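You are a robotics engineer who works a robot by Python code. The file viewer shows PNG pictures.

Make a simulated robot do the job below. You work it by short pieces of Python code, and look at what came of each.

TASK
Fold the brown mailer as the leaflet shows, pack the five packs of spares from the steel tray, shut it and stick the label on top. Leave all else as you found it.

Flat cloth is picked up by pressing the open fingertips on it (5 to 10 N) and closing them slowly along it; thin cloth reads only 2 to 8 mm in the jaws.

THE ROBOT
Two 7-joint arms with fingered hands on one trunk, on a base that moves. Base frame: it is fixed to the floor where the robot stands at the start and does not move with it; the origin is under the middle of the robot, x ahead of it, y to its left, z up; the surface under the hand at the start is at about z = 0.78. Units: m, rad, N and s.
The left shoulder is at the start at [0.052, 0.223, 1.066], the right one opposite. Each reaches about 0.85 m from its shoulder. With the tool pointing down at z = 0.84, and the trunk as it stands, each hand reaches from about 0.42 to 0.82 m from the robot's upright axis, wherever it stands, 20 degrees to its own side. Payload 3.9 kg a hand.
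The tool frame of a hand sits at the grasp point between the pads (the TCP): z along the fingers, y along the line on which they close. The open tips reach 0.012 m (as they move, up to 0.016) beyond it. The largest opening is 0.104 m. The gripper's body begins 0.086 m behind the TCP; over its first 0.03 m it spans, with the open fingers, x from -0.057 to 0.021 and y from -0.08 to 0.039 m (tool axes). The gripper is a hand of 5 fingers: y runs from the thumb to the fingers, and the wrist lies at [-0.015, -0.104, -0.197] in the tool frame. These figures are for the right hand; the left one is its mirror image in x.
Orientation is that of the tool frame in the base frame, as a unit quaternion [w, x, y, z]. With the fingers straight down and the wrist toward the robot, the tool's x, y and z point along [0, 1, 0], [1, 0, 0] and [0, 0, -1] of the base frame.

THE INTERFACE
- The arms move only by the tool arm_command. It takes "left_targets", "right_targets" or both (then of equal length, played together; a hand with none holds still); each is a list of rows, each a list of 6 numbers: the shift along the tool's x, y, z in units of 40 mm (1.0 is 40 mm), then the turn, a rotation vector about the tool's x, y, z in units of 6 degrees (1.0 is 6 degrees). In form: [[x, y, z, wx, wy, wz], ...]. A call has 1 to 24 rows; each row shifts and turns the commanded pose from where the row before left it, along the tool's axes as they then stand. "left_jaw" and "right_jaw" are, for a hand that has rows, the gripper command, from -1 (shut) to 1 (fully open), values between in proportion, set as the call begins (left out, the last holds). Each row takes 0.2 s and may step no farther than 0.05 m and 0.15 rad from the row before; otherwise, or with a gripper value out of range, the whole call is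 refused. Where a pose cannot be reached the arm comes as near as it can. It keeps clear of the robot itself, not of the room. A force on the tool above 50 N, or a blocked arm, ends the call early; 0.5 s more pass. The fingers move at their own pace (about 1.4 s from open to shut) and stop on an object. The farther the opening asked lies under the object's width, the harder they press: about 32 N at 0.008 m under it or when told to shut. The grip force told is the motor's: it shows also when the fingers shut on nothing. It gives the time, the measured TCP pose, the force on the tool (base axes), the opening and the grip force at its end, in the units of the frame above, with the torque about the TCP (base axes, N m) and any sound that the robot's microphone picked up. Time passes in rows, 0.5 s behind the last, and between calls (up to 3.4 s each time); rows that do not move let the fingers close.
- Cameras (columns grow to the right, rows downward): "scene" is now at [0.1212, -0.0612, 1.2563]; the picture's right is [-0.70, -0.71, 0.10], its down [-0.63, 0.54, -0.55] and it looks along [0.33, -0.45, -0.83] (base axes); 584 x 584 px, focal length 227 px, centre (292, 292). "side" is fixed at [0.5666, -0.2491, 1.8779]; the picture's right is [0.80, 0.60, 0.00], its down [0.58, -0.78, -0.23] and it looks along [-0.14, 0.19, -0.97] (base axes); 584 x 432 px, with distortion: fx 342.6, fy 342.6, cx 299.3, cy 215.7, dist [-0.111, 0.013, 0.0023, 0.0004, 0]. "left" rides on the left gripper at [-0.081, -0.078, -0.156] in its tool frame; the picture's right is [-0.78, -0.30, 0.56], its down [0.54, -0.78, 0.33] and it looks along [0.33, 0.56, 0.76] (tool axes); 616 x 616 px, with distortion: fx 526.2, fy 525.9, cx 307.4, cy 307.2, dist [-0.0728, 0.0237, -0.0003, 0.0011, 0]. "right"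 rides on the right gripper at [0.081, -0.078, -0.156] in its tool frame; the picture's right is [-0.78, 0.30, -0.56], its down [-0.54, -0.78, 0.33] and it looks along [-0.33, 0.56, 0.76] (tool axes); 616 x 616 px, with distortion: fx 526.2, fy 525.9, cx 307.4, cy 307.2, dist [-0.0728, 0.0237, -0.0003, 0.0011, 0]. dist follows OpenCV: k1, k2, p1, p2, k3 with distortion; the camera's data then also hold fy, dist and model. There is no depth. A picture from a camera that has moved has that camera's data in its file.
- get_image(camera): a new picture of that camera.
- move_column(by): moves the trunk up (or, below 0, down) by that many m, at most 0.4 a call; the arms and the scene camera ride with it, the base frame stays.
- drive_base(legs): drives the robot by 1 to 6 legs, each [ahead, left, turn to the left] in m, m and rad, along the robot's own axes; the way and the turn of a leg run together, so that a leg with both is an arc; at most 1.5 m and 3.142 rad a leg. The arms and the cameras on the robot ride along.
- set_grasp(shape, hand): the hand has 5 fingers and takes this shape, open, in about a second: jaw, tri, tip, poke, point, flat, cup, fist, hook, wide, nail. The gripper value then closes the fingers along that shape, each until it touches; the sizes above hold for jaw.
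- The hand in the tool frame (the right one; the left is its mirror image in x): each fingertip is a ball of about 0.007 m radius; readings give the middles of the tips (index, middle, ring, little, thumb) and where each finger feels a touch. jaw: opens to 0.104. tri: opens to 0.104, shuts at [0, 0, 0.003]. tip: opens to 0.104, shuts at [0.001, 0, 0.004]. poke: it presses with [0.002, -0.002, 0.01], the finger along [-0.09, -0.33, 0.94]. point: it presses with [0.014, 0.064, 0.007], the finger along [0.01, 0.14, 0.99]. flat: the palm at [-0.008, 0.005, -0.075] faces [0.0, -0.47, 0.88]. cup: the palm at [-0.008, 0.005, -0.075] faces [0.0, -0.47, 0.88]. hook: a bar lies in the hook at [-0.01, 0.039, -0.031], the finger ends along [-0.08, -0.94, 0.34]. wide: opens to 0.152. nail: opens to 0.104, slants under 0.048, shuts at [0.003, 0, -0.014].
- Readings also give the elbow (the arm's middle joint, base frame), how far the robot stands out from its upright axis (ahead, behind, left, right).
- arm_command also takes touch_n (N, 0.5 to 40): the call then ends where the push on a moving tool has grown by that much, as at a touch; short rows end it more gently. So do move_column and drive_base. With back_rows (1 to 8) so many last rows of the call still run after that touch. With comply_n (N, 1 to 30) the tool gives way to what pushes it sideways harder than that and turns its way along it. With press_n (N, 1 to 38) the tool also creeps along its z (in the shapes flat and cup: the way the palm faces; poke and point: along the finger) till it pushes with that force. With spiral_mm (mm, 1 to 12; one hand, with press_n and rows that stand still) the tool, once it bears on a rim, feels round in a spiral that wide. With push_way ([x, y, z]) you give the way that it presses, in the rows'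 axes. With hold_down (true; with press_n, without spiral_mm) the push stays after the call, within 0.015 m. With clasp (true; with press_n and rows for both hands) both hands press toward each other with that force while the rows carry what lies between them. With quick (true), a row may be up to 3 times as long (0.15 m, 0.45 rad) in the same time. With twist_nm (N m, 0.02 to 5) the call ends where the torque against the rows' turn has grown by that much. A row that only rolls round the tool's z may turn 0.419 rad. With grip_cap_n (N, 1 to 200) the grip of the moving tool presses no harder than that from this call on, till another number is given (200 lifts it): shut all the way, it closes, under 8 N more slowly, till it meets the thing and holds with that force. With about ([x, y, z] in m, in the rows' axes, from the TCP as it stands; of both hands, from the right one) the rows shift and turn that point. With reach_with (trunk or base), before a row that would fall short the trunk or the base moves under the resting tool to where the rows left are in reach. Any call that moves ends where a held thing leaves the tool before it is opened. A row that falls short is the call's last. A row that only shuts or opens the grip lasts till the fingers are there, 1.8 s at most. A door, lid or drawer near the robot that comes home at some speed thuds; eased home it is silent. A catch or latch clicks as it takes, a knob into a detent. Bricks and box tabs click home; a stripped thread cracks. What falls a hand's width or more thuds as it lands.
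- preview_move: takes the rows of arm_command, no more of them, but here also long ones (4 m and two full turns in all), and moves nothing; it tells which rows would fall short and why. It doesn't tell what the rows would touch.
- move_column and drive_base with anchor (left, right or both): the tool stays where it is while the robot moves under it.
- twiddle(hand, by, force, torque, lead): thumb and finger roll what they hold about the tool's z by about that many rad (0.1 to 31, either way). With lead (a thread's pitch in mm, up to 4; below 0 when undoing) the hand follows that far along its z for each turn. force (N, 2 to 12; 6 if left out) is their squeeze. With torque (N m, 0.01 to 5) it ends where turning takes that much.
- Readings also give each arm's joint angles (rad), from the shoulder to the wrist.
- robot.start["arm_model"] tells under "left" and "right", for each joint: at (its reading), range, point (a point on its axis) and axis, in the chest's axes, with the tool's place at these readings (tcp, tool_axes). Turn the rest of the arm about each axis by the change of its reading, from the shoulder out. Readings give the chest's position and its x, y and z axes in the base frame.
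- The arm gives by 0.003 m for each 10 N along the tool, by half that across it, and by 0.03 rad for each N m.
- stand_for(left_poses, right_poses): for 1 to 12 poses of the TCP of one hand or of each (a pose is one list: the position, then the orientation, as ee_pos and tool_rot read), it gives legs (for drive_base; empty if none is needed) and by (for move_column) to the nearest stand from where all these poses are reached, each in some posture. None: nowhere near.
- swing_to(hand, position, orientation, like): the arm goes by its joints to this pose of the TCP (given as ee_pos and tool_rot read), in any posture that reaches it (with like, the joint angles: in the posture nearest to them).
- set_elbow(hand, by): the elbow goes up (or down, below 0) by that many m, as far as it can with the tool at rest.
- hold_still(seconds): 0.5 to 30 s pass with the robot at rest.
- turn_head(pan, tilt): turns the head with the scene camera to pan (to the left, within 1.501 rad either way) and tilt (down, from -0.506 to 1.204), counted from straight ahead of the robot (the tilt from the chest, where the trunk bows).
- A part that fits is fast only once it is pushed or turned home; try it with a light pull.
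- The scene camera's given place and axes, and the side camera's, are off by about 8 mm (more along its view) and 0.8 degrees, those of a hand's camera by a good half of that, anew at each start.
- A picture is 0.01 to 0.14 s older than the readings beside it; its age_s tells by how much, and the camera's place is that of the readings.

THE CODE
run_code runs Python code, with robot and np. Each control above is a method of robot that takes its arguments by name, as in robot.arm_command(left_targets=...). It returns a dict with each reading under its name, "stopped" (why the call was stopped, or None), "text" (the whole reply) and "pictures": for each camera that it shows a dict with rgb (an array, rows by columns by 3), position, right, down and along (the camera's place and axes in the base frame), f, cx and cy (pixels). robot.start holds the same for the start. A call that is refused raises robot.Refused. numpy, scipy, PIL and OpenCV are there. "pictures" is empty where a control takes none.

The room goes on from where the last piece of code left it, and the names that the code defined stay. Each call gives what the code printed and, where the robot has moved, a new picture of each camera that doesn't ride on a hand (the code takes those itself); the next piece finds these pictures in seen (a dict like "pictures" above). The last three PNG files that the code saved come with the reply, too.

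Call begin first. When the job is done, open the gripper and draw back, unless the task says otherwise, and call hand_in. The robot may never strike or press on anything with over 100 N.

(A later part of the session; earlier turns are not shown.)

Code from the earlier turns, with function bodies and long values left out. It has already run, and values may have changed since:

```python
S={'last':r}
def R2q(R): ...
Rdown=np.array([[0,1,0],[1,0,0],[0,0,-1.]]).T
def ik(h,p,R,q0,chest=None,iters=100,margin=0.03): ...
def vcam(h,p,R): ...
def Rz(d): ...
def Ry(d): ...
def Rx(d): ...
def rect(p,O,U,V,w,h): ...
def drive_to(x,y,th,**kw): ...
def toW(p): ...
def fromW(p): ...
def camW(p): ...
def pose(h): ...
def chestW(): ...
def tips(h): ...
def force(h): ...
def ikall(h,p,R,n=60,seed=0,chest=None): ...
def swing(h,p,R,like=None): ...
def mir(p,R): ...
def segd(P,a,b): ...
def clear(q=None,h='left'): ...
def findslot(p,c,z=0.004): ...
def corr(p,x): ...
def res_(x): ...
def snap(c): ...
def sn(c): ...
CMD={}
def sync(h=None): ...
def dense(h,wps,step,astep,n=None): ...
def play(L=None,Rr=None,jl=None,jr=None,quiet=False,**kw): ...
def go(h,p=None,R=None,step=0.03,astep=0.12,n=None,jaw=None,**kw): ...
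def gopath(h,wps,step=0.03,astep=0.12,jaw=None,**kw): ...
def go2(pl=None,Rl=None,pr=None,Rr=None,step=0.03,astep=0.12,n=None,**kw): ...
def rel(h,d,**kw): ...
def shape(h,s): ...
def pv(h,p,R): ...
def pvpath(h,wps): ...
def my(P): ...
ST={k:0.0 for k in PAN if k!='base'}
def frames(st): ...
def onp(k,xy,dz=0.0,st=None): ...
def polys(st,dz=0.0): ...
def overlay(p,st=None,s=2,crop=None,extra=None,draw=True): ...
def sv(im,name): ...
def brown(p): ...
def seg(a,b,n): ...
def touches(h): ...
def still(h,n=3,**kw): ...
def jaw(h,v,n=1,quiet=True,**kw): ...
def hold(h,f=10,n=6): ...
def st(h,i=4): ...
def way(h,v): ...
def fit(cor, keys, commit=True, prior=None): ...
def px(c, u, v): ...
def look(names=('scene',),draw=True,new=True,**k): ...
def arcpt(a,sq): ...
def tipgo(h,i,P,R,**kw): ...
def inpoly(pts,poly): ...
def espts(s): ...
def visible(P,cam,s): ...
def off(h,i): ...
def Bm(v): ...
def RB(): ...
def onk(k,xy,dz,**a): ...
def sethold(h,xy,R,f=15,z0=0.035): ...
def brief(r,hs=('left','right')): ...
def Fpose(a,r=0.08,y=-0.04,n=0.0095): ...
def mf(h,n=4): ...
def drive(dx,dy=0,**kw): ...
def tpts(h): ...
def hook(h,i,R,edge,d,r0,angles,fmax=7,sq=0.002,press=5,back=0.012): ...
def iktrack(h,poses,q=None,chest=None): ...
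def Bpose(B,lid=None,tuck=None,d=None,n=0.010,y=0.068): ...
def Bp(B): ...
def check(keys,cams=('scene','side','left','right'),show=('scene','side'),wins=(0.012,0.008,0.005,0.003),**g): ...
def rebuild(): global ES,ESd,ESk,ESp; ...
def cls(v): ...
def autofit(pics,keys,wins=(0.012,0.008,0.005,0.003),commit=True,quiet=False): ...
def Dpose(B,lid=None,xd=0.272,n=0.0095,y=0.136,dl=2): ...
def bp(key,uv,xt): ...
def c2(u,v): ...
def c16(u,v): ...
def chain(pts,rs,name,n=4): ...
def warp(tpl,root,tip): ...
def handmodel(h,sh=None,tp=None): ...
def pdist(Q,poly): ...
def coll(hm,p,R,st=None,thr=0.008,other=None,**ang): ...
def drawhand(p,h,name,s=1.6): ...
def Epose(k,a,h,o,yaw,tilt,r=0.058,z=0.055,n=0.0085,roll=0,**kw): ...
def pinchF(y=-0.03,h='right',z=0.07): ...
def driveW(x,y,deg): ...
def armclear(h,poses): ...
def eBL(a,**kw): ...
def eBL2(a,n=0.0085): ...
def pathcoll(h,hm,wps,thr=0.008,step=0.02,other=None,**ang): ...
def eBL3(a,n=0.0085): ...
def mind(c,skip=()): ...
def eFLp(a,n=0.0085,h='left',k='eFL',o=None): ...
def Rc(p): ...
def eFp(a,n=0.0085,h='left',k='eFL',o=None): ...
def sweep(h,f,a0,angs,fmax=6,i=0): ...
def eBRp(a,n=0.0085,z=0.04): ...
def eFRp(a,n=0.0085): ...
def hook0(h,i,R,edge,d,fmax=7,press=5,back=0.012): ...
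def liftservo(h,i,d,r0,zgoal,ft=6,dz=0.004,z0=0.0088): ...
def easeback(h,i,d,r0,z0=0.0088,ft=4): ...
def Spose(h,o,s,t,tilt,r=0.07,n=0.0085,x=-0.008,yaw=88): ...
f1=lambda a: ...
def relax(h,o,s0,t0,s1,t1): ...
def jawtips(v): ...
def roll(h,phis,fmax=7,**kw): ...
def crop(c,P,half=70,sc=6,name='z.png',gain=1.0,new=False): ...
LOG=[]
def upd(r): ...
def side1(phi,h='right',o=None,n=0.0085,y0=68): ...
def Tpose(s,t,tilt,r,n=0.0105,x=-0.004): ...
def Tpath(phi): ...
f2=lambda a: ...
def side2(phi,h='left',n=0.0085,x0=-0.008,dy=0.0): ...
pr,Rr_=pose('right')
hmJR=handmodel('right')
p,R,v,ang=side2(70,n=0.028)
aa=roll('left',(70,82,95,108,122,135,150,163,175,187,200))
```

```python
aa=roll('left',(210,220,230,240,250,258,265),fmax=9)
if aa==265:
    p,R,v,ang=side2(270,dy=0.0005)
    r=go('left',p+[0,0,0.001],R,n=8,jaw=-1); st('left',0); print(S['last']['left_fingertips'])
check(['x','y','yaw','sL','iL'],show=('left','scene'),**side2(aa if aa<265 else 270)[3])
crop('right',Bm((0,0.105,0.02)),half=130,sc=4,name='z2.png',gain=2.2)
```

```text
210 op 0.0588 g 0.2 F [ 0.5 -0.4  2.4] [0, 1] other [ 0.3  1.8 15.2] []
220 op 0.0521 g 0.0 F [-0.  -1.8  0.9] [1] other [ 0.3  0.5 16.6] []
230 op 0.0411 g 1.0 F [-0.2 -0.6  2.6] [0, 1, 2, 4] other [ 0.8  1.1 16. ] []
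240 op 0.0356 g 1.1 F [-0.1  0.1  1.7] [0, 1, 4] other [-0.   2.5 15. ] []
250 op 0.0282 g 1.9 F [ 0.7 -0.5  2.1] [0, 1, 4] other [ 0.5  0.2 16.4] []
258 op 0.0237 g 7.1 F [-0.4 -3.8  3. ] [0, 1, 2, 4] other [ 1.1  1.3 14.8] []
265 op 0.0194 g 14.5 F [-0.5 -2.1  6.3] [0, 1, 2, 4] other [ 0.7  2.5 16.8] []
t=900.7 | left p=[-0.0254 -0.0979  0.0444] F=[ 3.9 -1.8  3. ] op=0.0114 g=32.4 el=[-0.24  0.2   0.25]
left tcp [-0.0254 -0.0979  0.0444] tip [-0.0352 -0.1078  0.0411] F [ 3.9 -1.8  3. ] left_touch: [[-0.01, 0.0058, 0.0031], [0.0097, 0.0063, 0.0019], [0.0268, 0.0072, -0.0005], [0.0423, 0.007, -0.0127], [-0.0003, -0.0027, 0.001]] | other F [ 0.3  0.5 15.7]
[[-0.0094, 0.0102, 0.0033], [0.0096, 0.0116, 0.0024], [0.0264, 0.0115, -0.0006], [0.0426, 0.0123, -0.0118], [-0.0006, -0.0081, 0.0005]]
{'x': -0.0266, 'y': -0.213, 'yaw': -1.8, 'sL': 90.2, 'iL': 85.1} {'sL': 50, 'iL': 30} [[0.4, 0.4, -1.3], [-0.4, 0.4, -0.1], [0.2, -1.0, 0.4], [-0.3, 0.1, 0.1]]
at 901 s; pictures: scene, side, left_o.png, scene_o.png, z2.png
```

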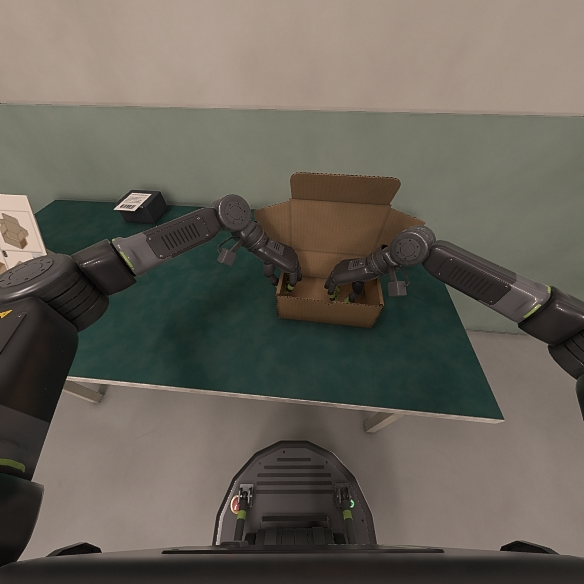

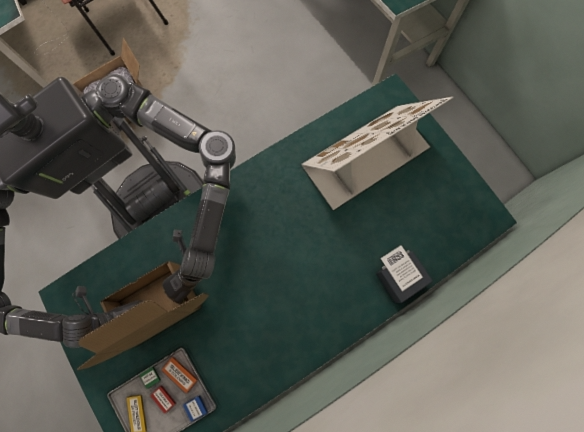

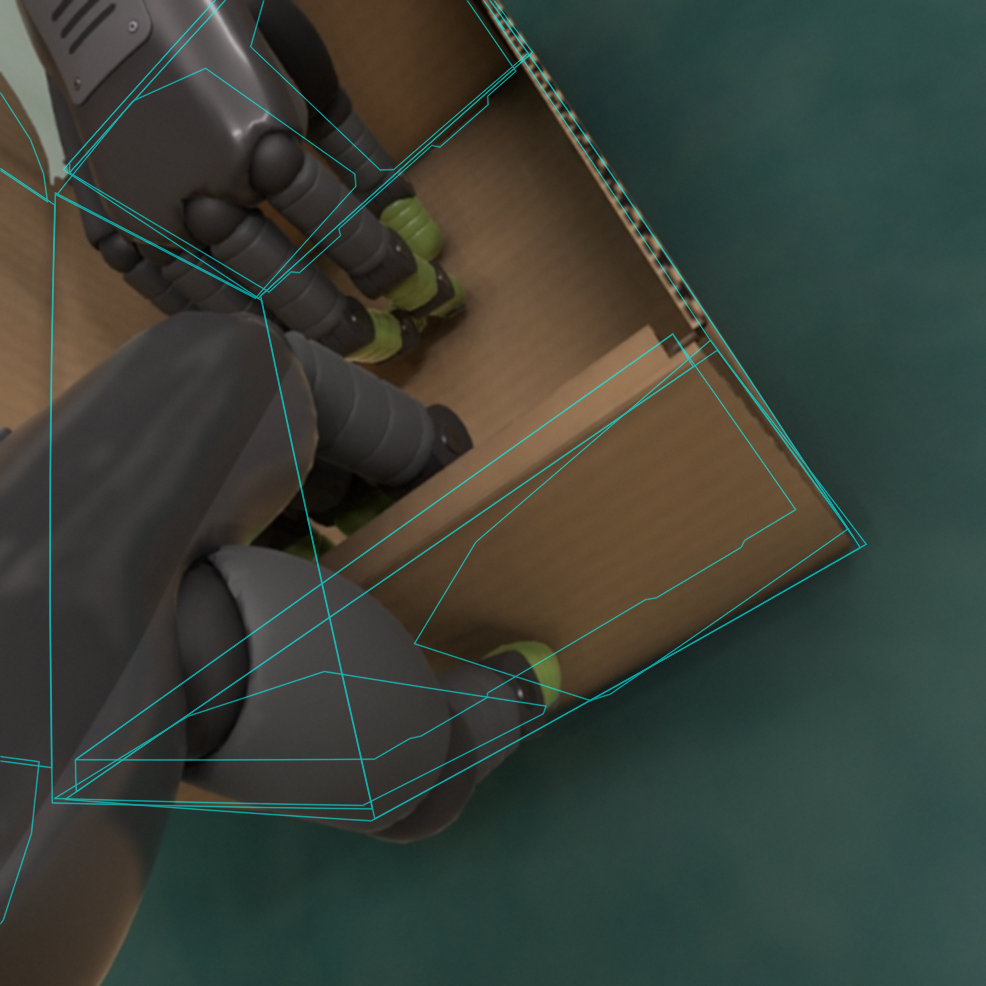

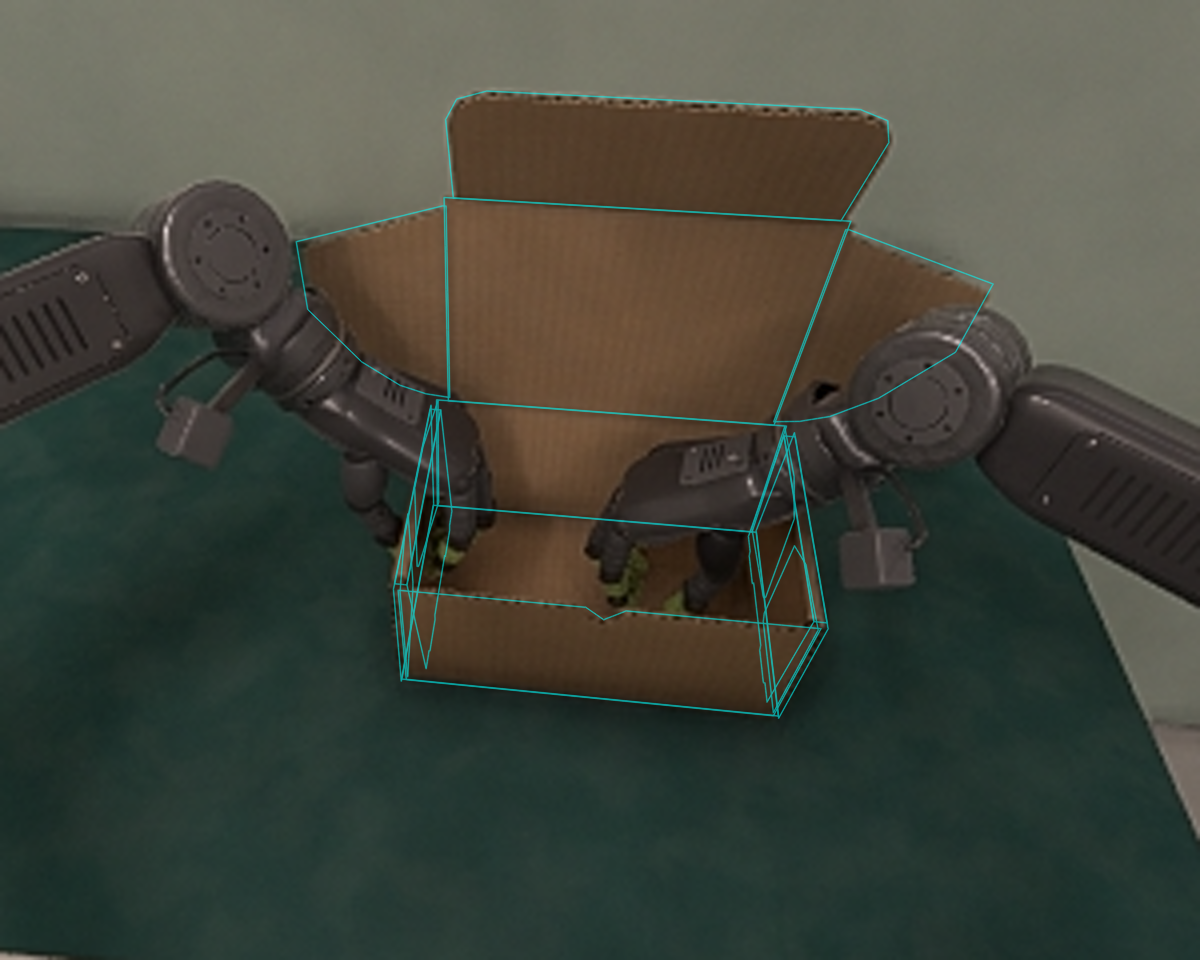

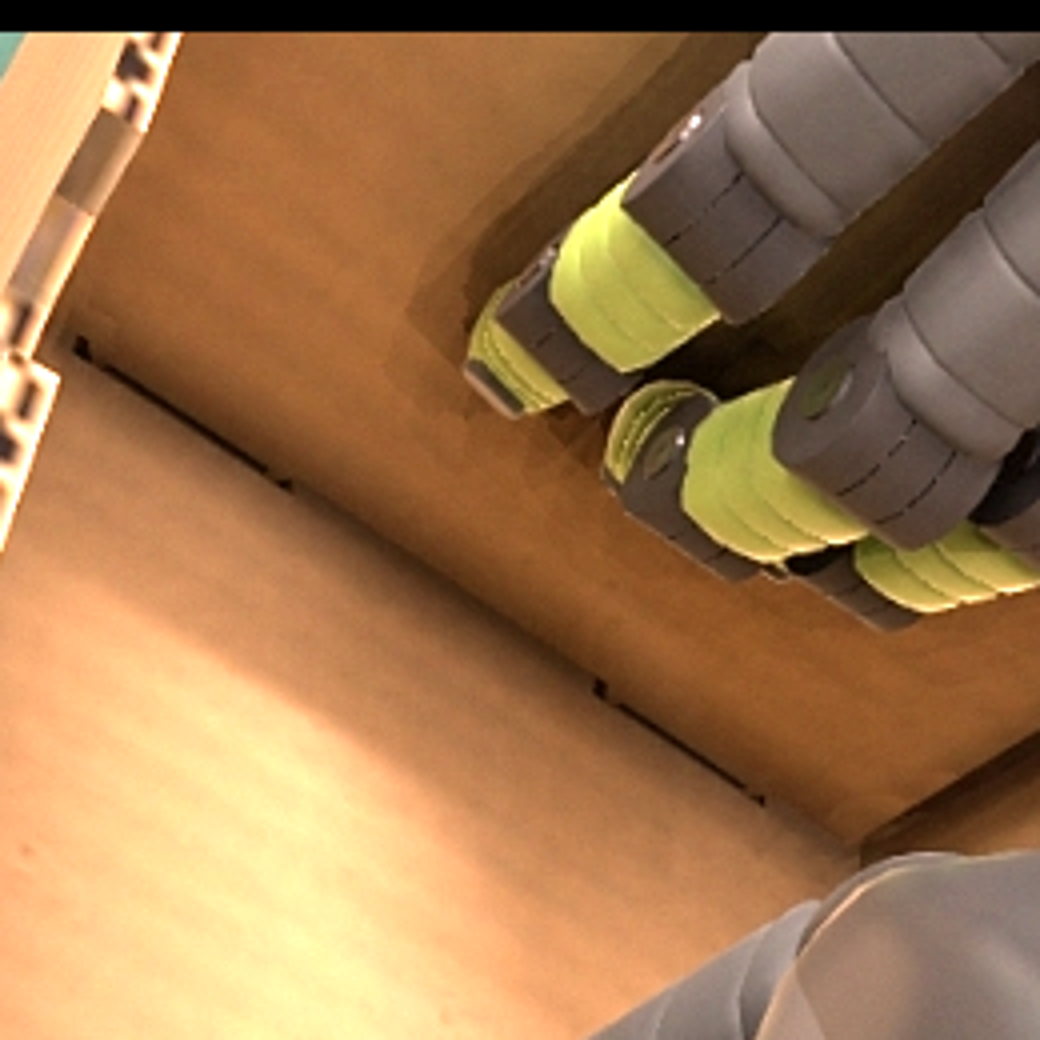

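```python
jaw('left',-0.65,5); st('left',0)
p,R=CMD['left']; q=Bm((-0.004,0.1145,0.029))
go('left',q,RB()@Rz(-90)@Rdown,step=0.004,touch_n=5)
still('left',8,jl=-1); st('left',0)
jaw('left',-0.2,6); rel('left',(0,0,0.11),quiet=True); rel('left',RB()@[-0.012,0.03,0.01],quiet=True)
ST.update(sL=90,pL=90,iL=90,eFL=90,eBL=90)
check(['x','y','yaw','sL','B','lid','F','tuck'],show=('left','scene'),B=88,lid=6)
crop('right',Bm((0,0.105,0.02)),half=130,sc=4,name='z2.png',gain=2.2)
```

```text
**  heard: click, click, click, click
left tcp [-0.0269 -0.0972  0.0439] tip [-0.0381 -0.1116  0.0418] F [-0.3 -0.2  0.7] None | other F [-0.6  1.4 18.3]
t=904.5 | left p=[-0.024  -0.0978  0.0282] F=[-0.1 -0.   0.7] op=0.0180 g=0.1 el=[-0.24  0.2   0.23]
t=906.6 | left p=[-0.0246 -0.0969  0.0286] F=[ 2.3 -0.9  0.9] op=0.0059 g=32.2 el=[-0.24  0.2   0.23]
left tcp [-0.0246 -0.0969  0.0286] tip [-0.0327 -0.1071  0.0251] F [ 2.3 -0.9  0.9] left_touch: [[-0.0075, 0.0064, 0.003], [0.0103, 0.0075, 0.0034], [0.0278, 0.0072, -0.0001], [0.043, 0.0071, -0.0119], [-0.0004, -0.0027, 0.002]] | other F [ 0.3  0.2 16.6]
{'x': -0.0235, 'y': -0.2132, 'yaw': -2.0, 'sL': 89.8, 'B': 88.5, 'lid': 4.6, 'F': 87.2, 'tuck': 23.0} {'sL': 47, 'B': 48, 'lid': 38, 'F': 135, 'tuck': 51} [[-0.1, 0.2, -0.5], [-0.4, 0.2, 0.3], [1.2, -0.8, 0.9], [-0.7, 0.5, 0.1]]
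at 911 s; pictures: scene, side, left_o.png, scene_o.png, z2.png
```

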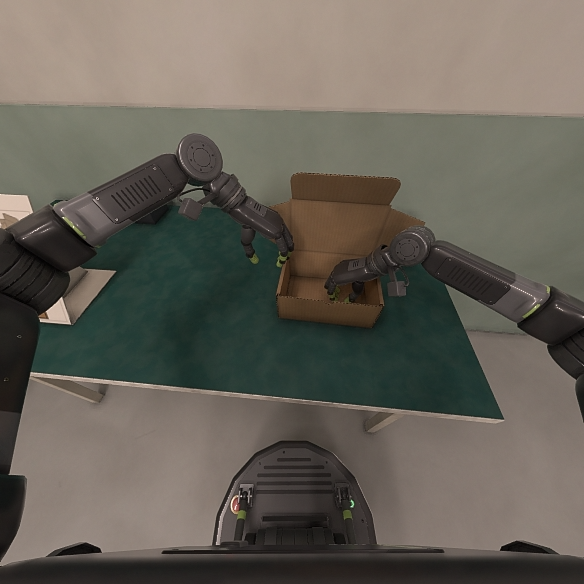

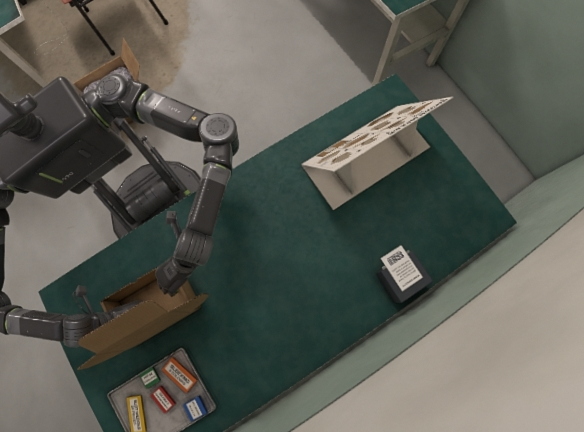

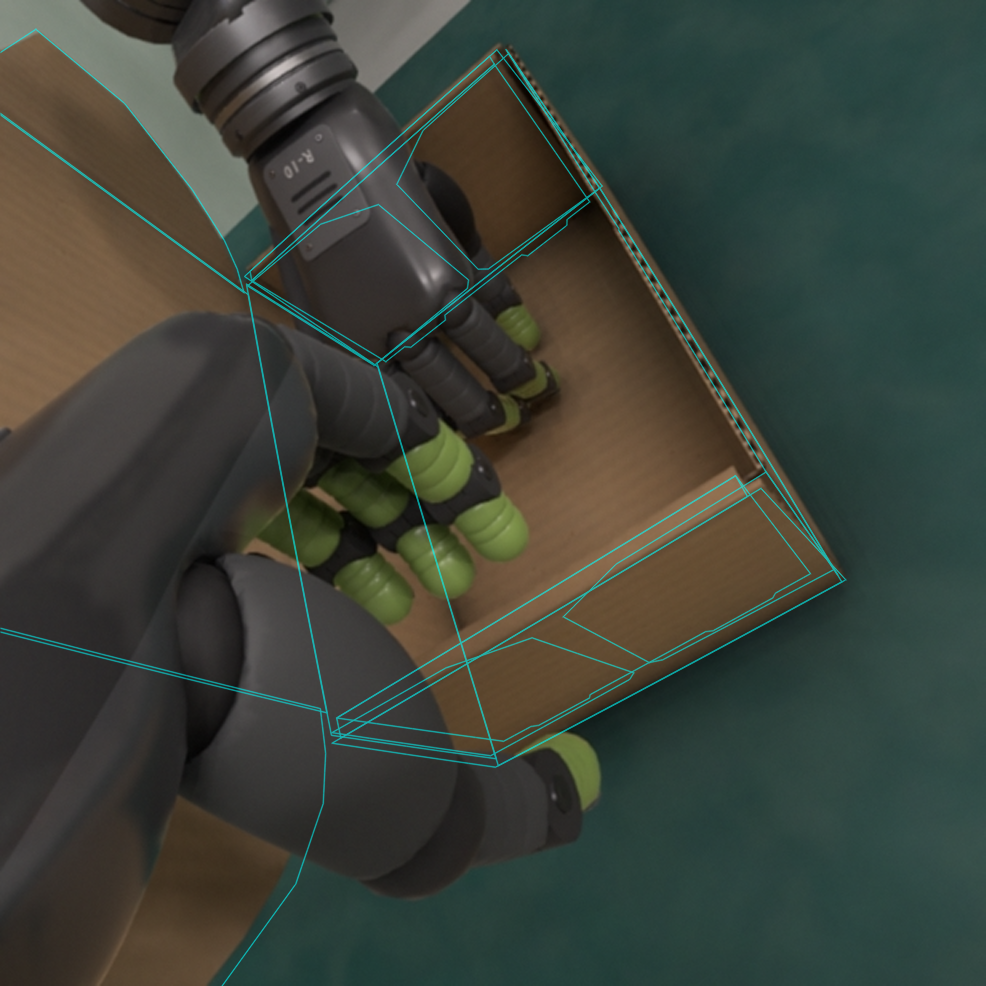

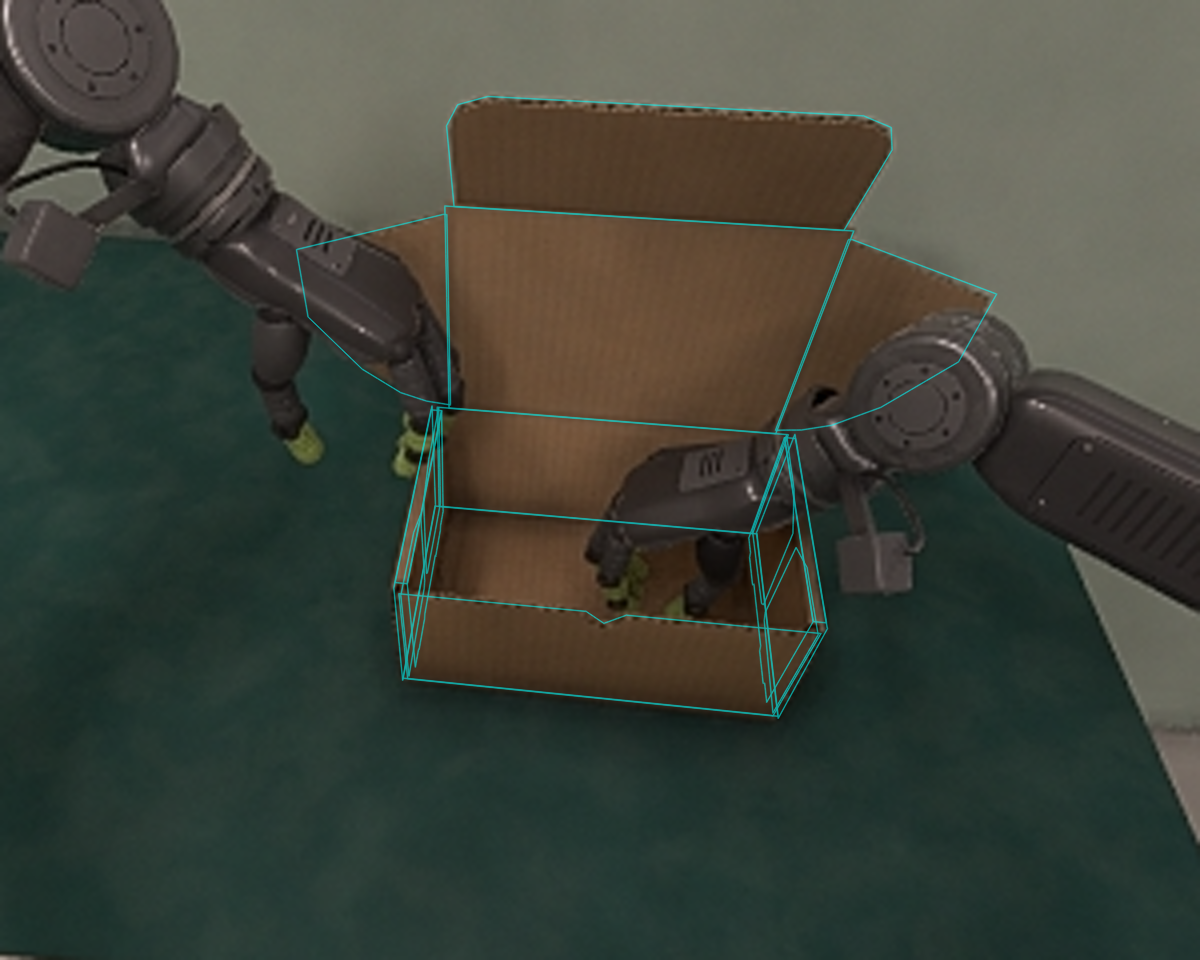

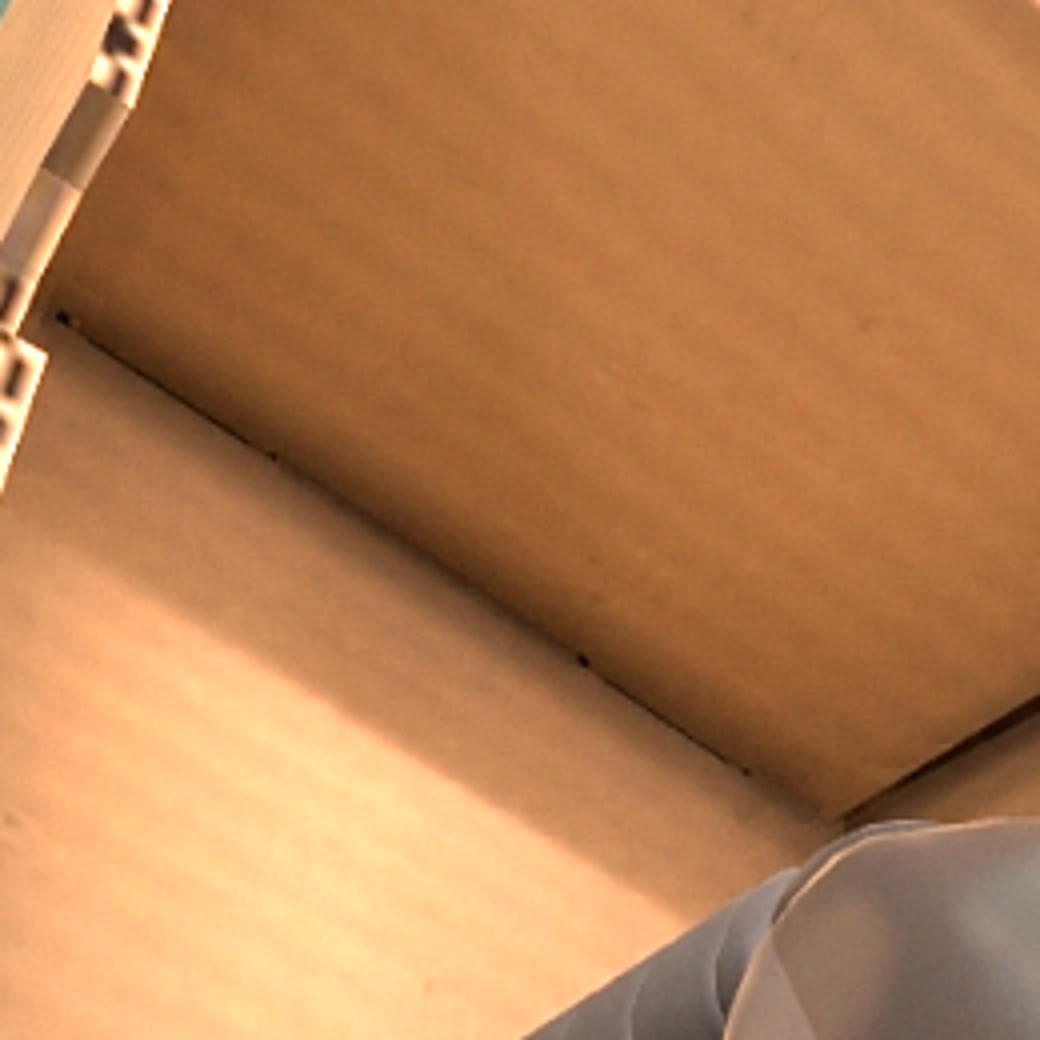

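```python
sync('right'); rel('right',(0,0,0.02),step=0.01,quiet=True); rel('right',RB()@[-0.012,0.008,0.0],quiet=True); rel('right',(0,0,0.10),quiet=True)
jaw('right',-0.25,4)
def wallpose(h,z,x=-0.008,st_=None):
    s=dict(ST); s.update(st_ or {}); R,t=frames(s)['base']; sg=1 if h=='left' else -1
    return R@np.array([x,sg*0.1145,z])+t, R@Rz(-sg*90)@Rdown
go2(*wallpose('left',0.135,-0.018),*wallpose('right',0.135,-0.018),quiet=True)
go2(*wallpose('left',0.06),*wallpose('right',0.06),step=0.015)
tgt=dict(x=-0.055,y=-0.03,yaw=0.0)
for h in ('left','right'): armclear(h,dense(h,[wallpose(h,0.06,st_=tgt),wallpose(h,0.14,st_=tgt)],0.05,0.3))
print(toW([0,0,0.78]))
```

```text
**  heard: click, click
t=919.7 | left p=[-0.0254 -0.0974  0.0558] F=[ 0.4  0.4 -0.5] op=0.0421 g=0.1 el=[-0.24  0.2   0.25] | right p=[-0.0361 -0.3294  0.0493] F=[-0.   0.4  0.9] op=0.0391 g=0.1 el=[-0.26 -0.62  0.22]
err mm, margin, leaflet [(np.float64(0.1), 0.81, 0.229), (np.float64(0.1), 0.78, 0.216), (np.float64(0.1), 0.74, 0.2), (np.float64(0.1), 0.7, 0.177), (np.float64(0.1), 0.64, 0.187), (np.float64(0.1), 0.57, 0.199)]
err mm, margin, leaflet [(np.float64(0.1), 0.78, 0), (np.float64(0.1), 0.81, 0), (np.float64(0.1), 0.83, 0), (np.float64(0.1), 0.85, 0), (np.float64(0.1), 0.79, 0), (np.float64(0.1), 0.74, 0)]
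[-0.4056  0.2265  0.    ]
at 920 s; pictures: scene, side
```

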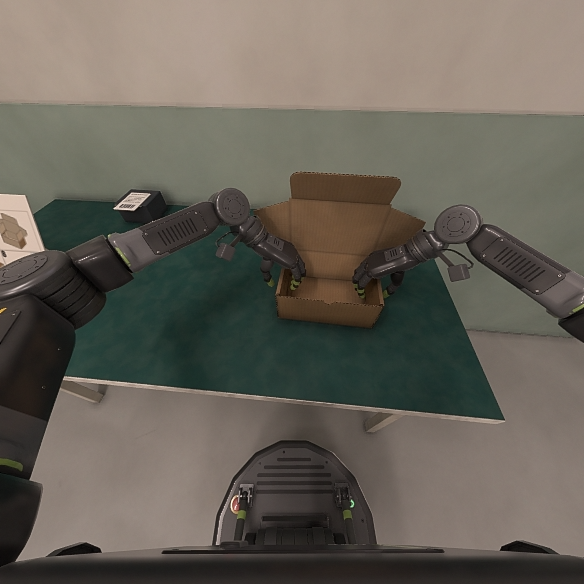

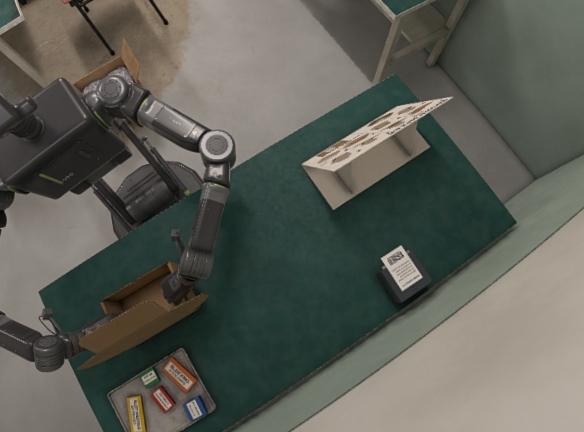

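```python
print(LOG)
go2(*wallpose('left',0.11,-0.012),*wallpose('right',0.11,-0.012),quiet=True)
play(L=[CMD['left']]*5,Rr=[CMD['right']]*5,jl=0.6,jr=0.6,quiet=True)
look(['left','right'],draw=False)
```

```text
[(903.1, 'heard: click, click, click, click'), (912.4, 'heard: click, click')]
at 922 s; pictures: scene, side, left_o.png, right_o.png
```

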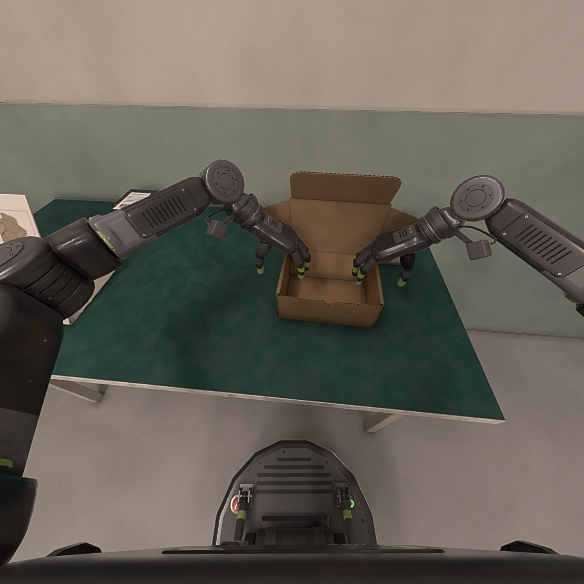

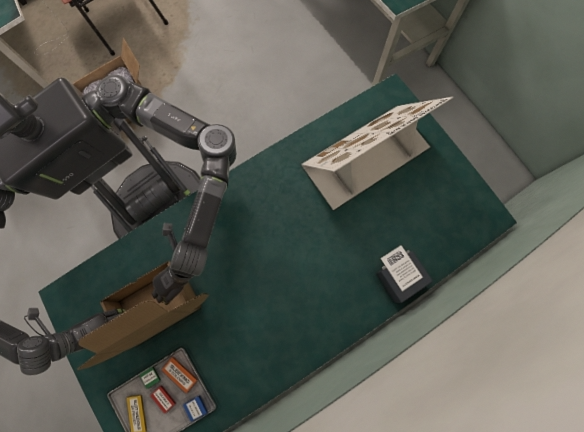

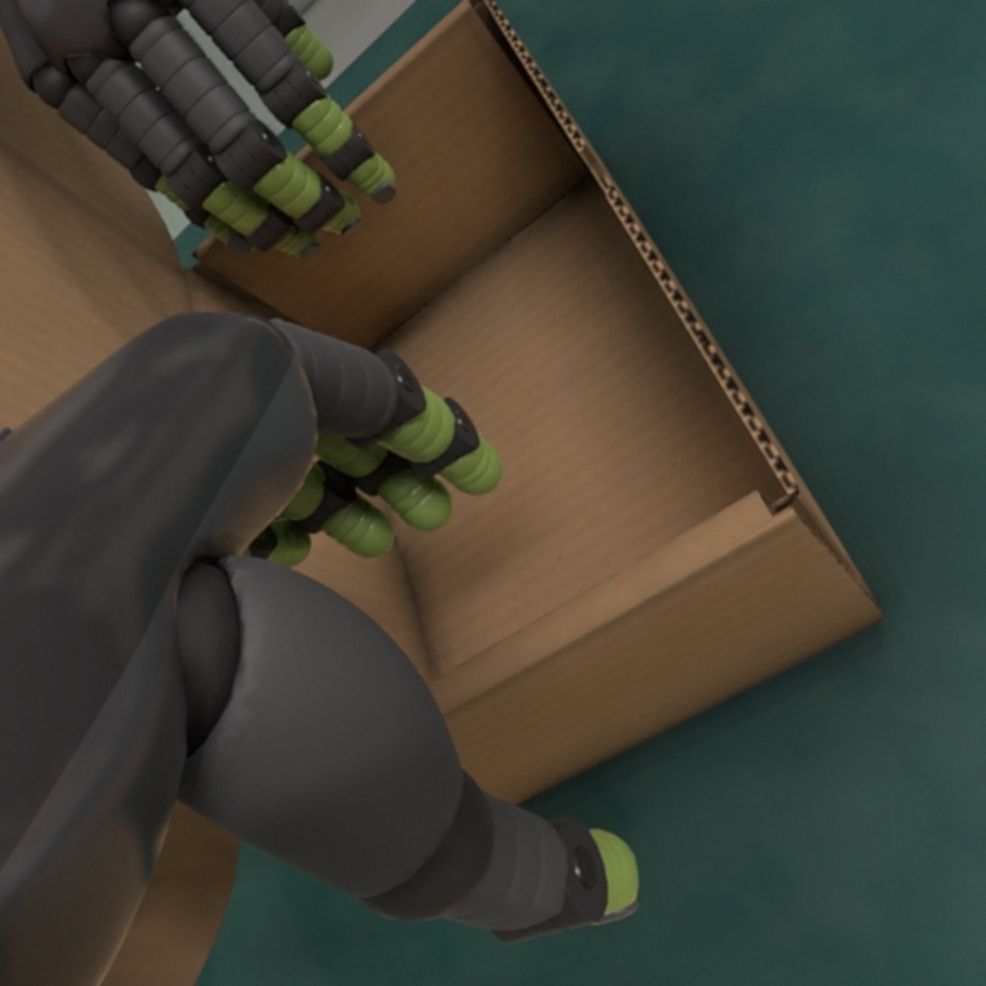

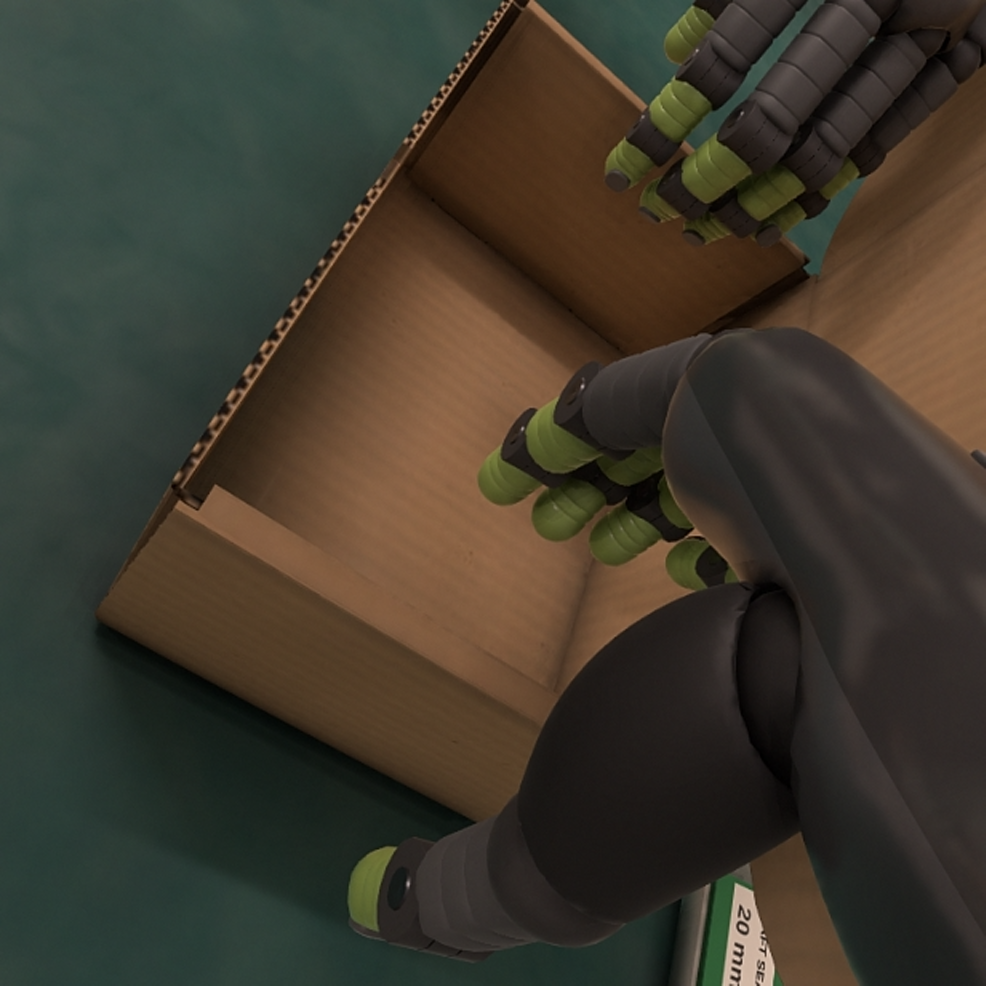

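```python
def walltop(h,z,x=-0.004):
    sg=1 if h=='left' else -1; R=RB()@Rz(-sg*90)@Rdown; o=(off(h,0)+off(h,1))/2
    return Bm((x,sg*0.112,z))-R@o,R
play(L=[CMD['left']]*5,Rr=[CMD['right']]*5,jl=-0.4,jr=-0.4,quiet=True)
go2(*wallpose('left',0.125,-0.012),*wallpose('right',0.125,-0.012),quiet=True)
go2(*walltop('left',0.118),*walltop('right',0.118),quiet=True)
S['left']=snap('left'); crop('left',Bm((0,-0.108,0.01)),half=90,sc=5,name='z1.png',gain=2.0)
for h in ('right','left'):
    go(h,*walltop(h,0.095),step=0.002,touch_n=3,quiet=True); z0=tips(h)[0][2]
    still(h,8,press_n=12,quiet=True); st(h,0); print('sank',z0-tips(h)[0][2])
    rel(h,(0,0,0.018),step=0.004,quiet=True)
crop('left',Bm((0,-0.108,0.01)),half=90,sc=5,name='z2.png',gain=2.0,new=True)
crop('right',Bm((0,0.108,0.01)),half=90,sc=5,name='z3.png',gain=2.0,new=True)
```

```text
t=927.3 STOP:stopped in row 4 (right hand): the force on the tool changed by as much as was asked; the  | right p=[-0.0338 -0.3482  0.1112] F=[ 1.1 -0.1  2.8] op=0.0303 g=0.1 el=[-0.26 -0.63  0.24]
right tcp [-0.0334 -0.3466  0.1092] tip [-0.0386 -0.3234  0.1053] F [-1.5 -0.4 13.7] right_touch: [-, [-0.0081, 0.0204, 0.0108], -, -, -] | other F [-0.4 -1.  -0.4]
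sank 0.0018245962836783564
  **  heard: click, click
t=933.3 STOP:stopped in row 6 (left hand): the force on the tool changed by as much as was asked; the c | left p=[-0.0239 -0.0777  0.111 ] F=[-0.4  0.1  1.6] op=0.0300 g=0.1 el=[-0.24  0.22  0.27]
  >> heard: click, click
left tcp [-0.0229 -0.0782  0.1103] tip [-0.0302 -0.0986  0.107 ] F [-0.5  0.9 13.6] left_touch: [[-0.0102, 0.0233, 0.0124], -, -, -, -] | other F [-0.6 -0.2 -0.8]
sank 0.0012920680457203237
at 937 s; pictures: scene, side, z1.png, z2.png, z3.png
```

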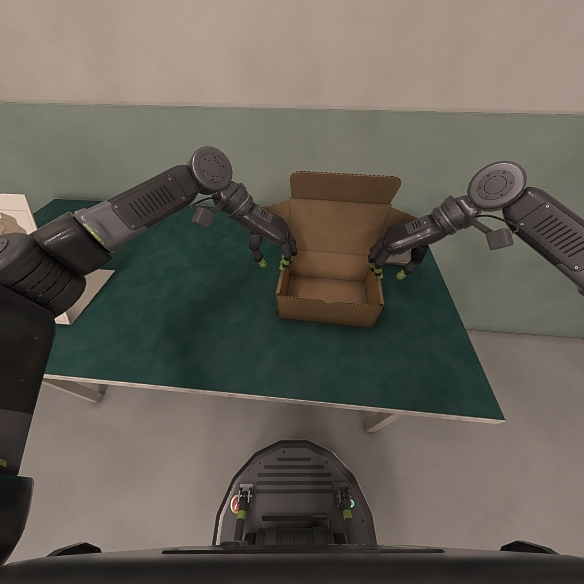

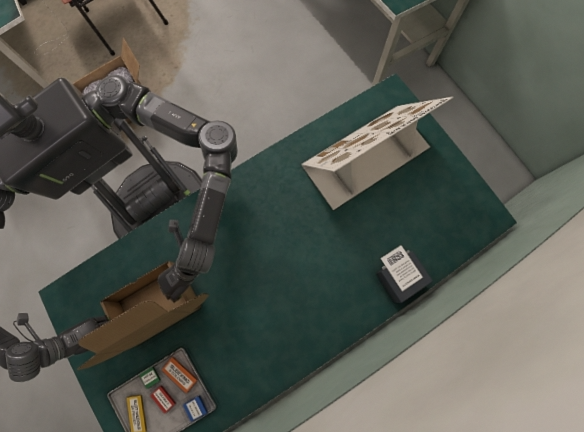

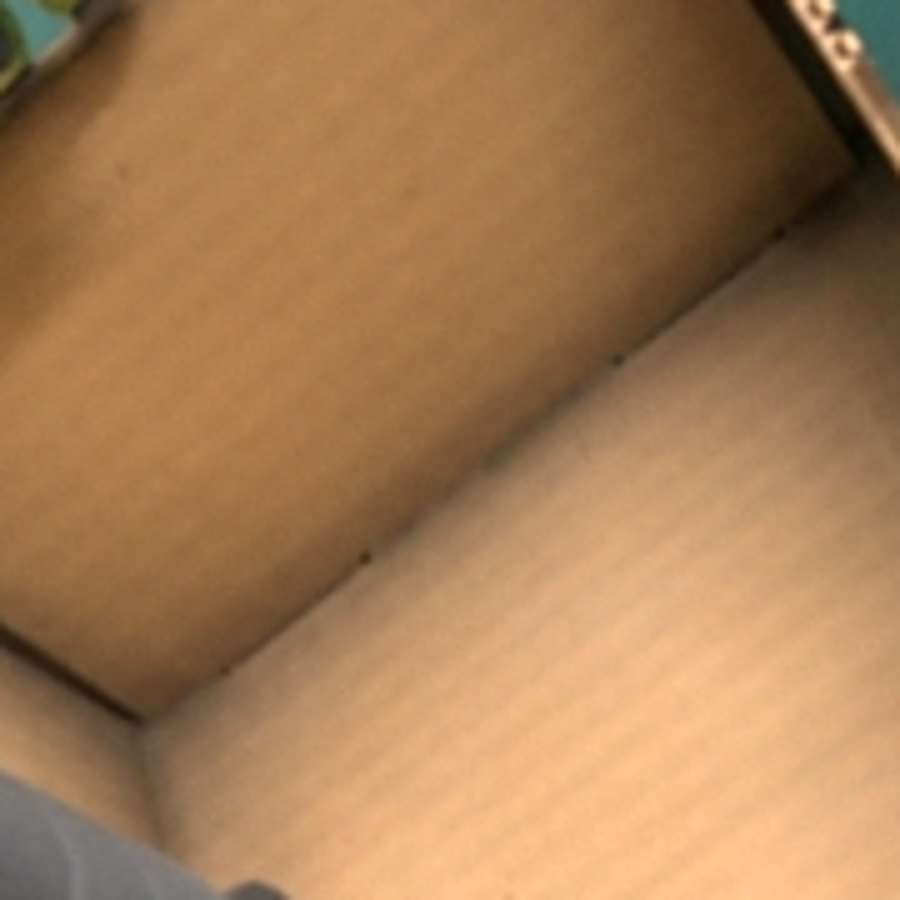

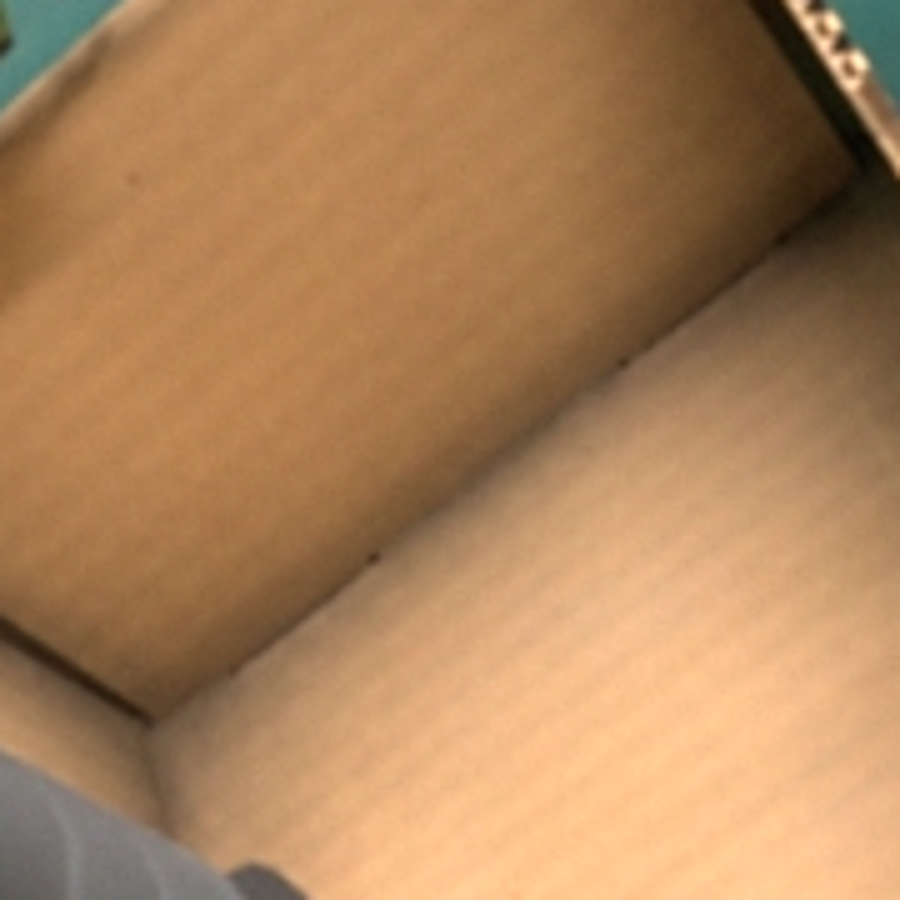

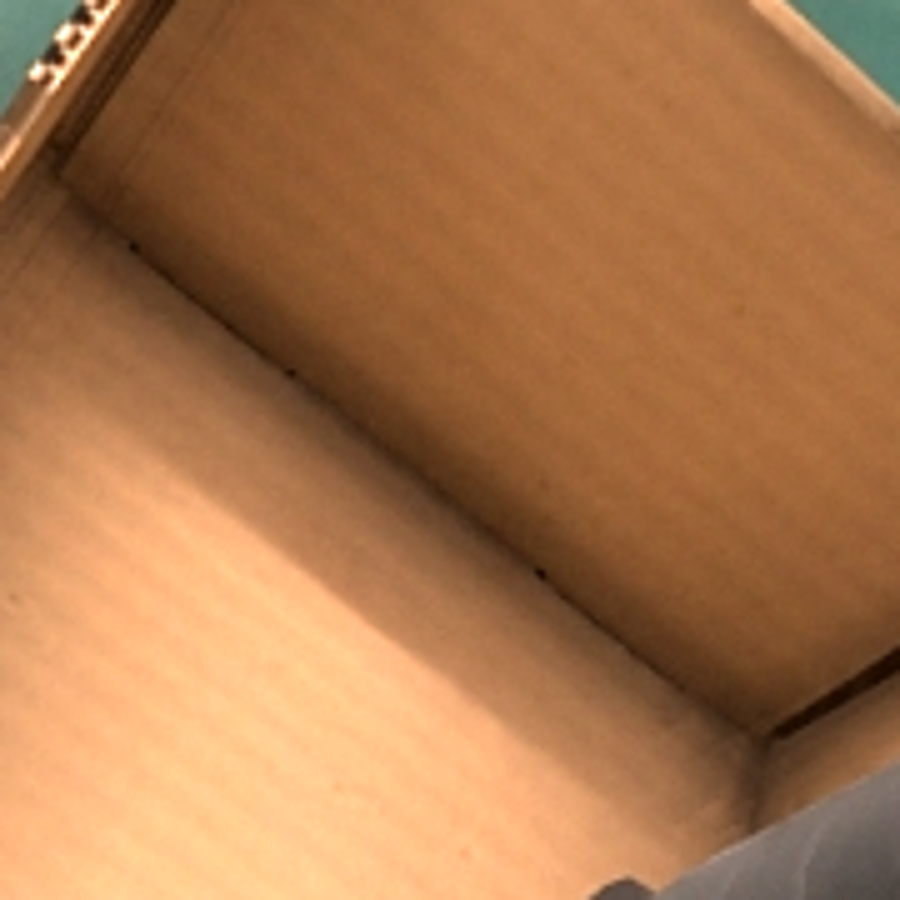

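```python
for k in range(4):
    r=upd(robot.hold_still(seconds=1.5)); print(r['time'])
print(LOG)
```

```text
938.1
939.6
941.1
942.6
[(903.1, 'heard: click, click, click, click'), (912.4, 'heard: click, click'), (933.3, 'heard: click, click')]
at 943 s; pictures: scene, side
```

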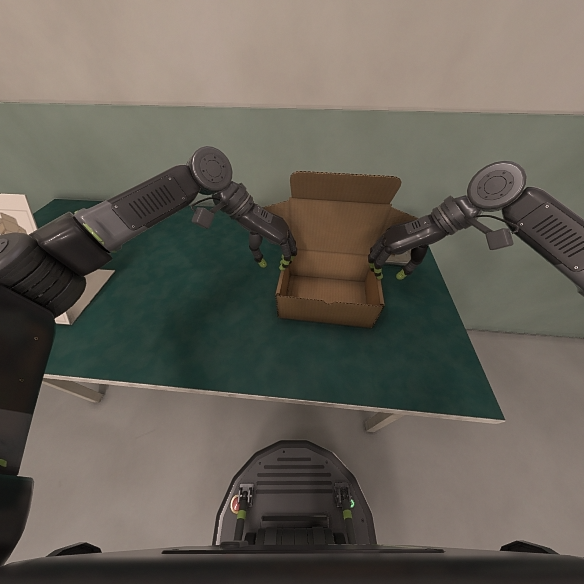

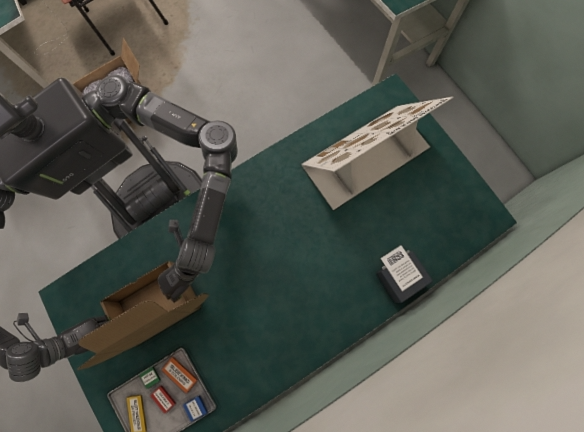

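```python
for h in ('left','right'):
    go(h,*walltop(h,0.095),step=0.002,touch_n=3,quiet=True); z0=tips(h)[0][2]; print(h,'touch',z0)
    still(h,8,press_n=15,quiet=True); st(h,0); print('sank',z0-tips(h)[0][2])
    rel(h,(0,0,0.018),step=0.004,quiet=True); upd(robot.hold_still(seconds=2))
print(LOG)
```

```text
t=944.6 STOP:stopped in row 8 (left hand): the force on the tool changed by as much as was asked; the c | left p=[-0.0242 -0.0786  0.1106] F=[ 0.1 -0.3  1.8] op=0.0309 g=0.1 el=[-0.24  0.22  0.27]
left touch 0.1064951393066447
  **  heard: click, click, click, click
left tcp [-0.0245 -0.0799  0.1096] tip [-0.0311 -0.1024  0.1058] F [-0.4  0.2 15.2] left_touch: [[-0.0061, 0.0229, 0.0112], [0.0068, 0.0197, 0.0108], -, -, -] | other F [-0.1  0.5  0.2]
sank 0.0006563482034924323
  **  heard: click, click
t=952.5 STOP:stopped in row 8 (right hand): the force on the tool changed by as much as was asked; the  | right p=[-0.0338 -0.3483  0.1086] F=[-1.3  0.3  2.1] op=0.0310 g=0.0 el=[-0.27 -0.62  0.24]
  >> heard: click, click
right touch 0.10435624620402928
right tcp [-0.0355 -0.3458  0.1072] tip [-0.0407 -0.3226  0.1032] F [-1.5  1.4 17.6] right_touch: [-, [-0.0093, 0.0189, 0.0111], -, -, -] | other F [-0.2  0.3 -0.4]
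sank 0.0011369834599357365
[(903.1, 'heard: click, click, click, click'), (912.4, 'heard: click, click'), (933.3, 'heard: click, click'), (946.8, 'heard: click, click, click, click'), (952.5, 'heard: click, click')]
at 958 s; pictures: scene, side
```

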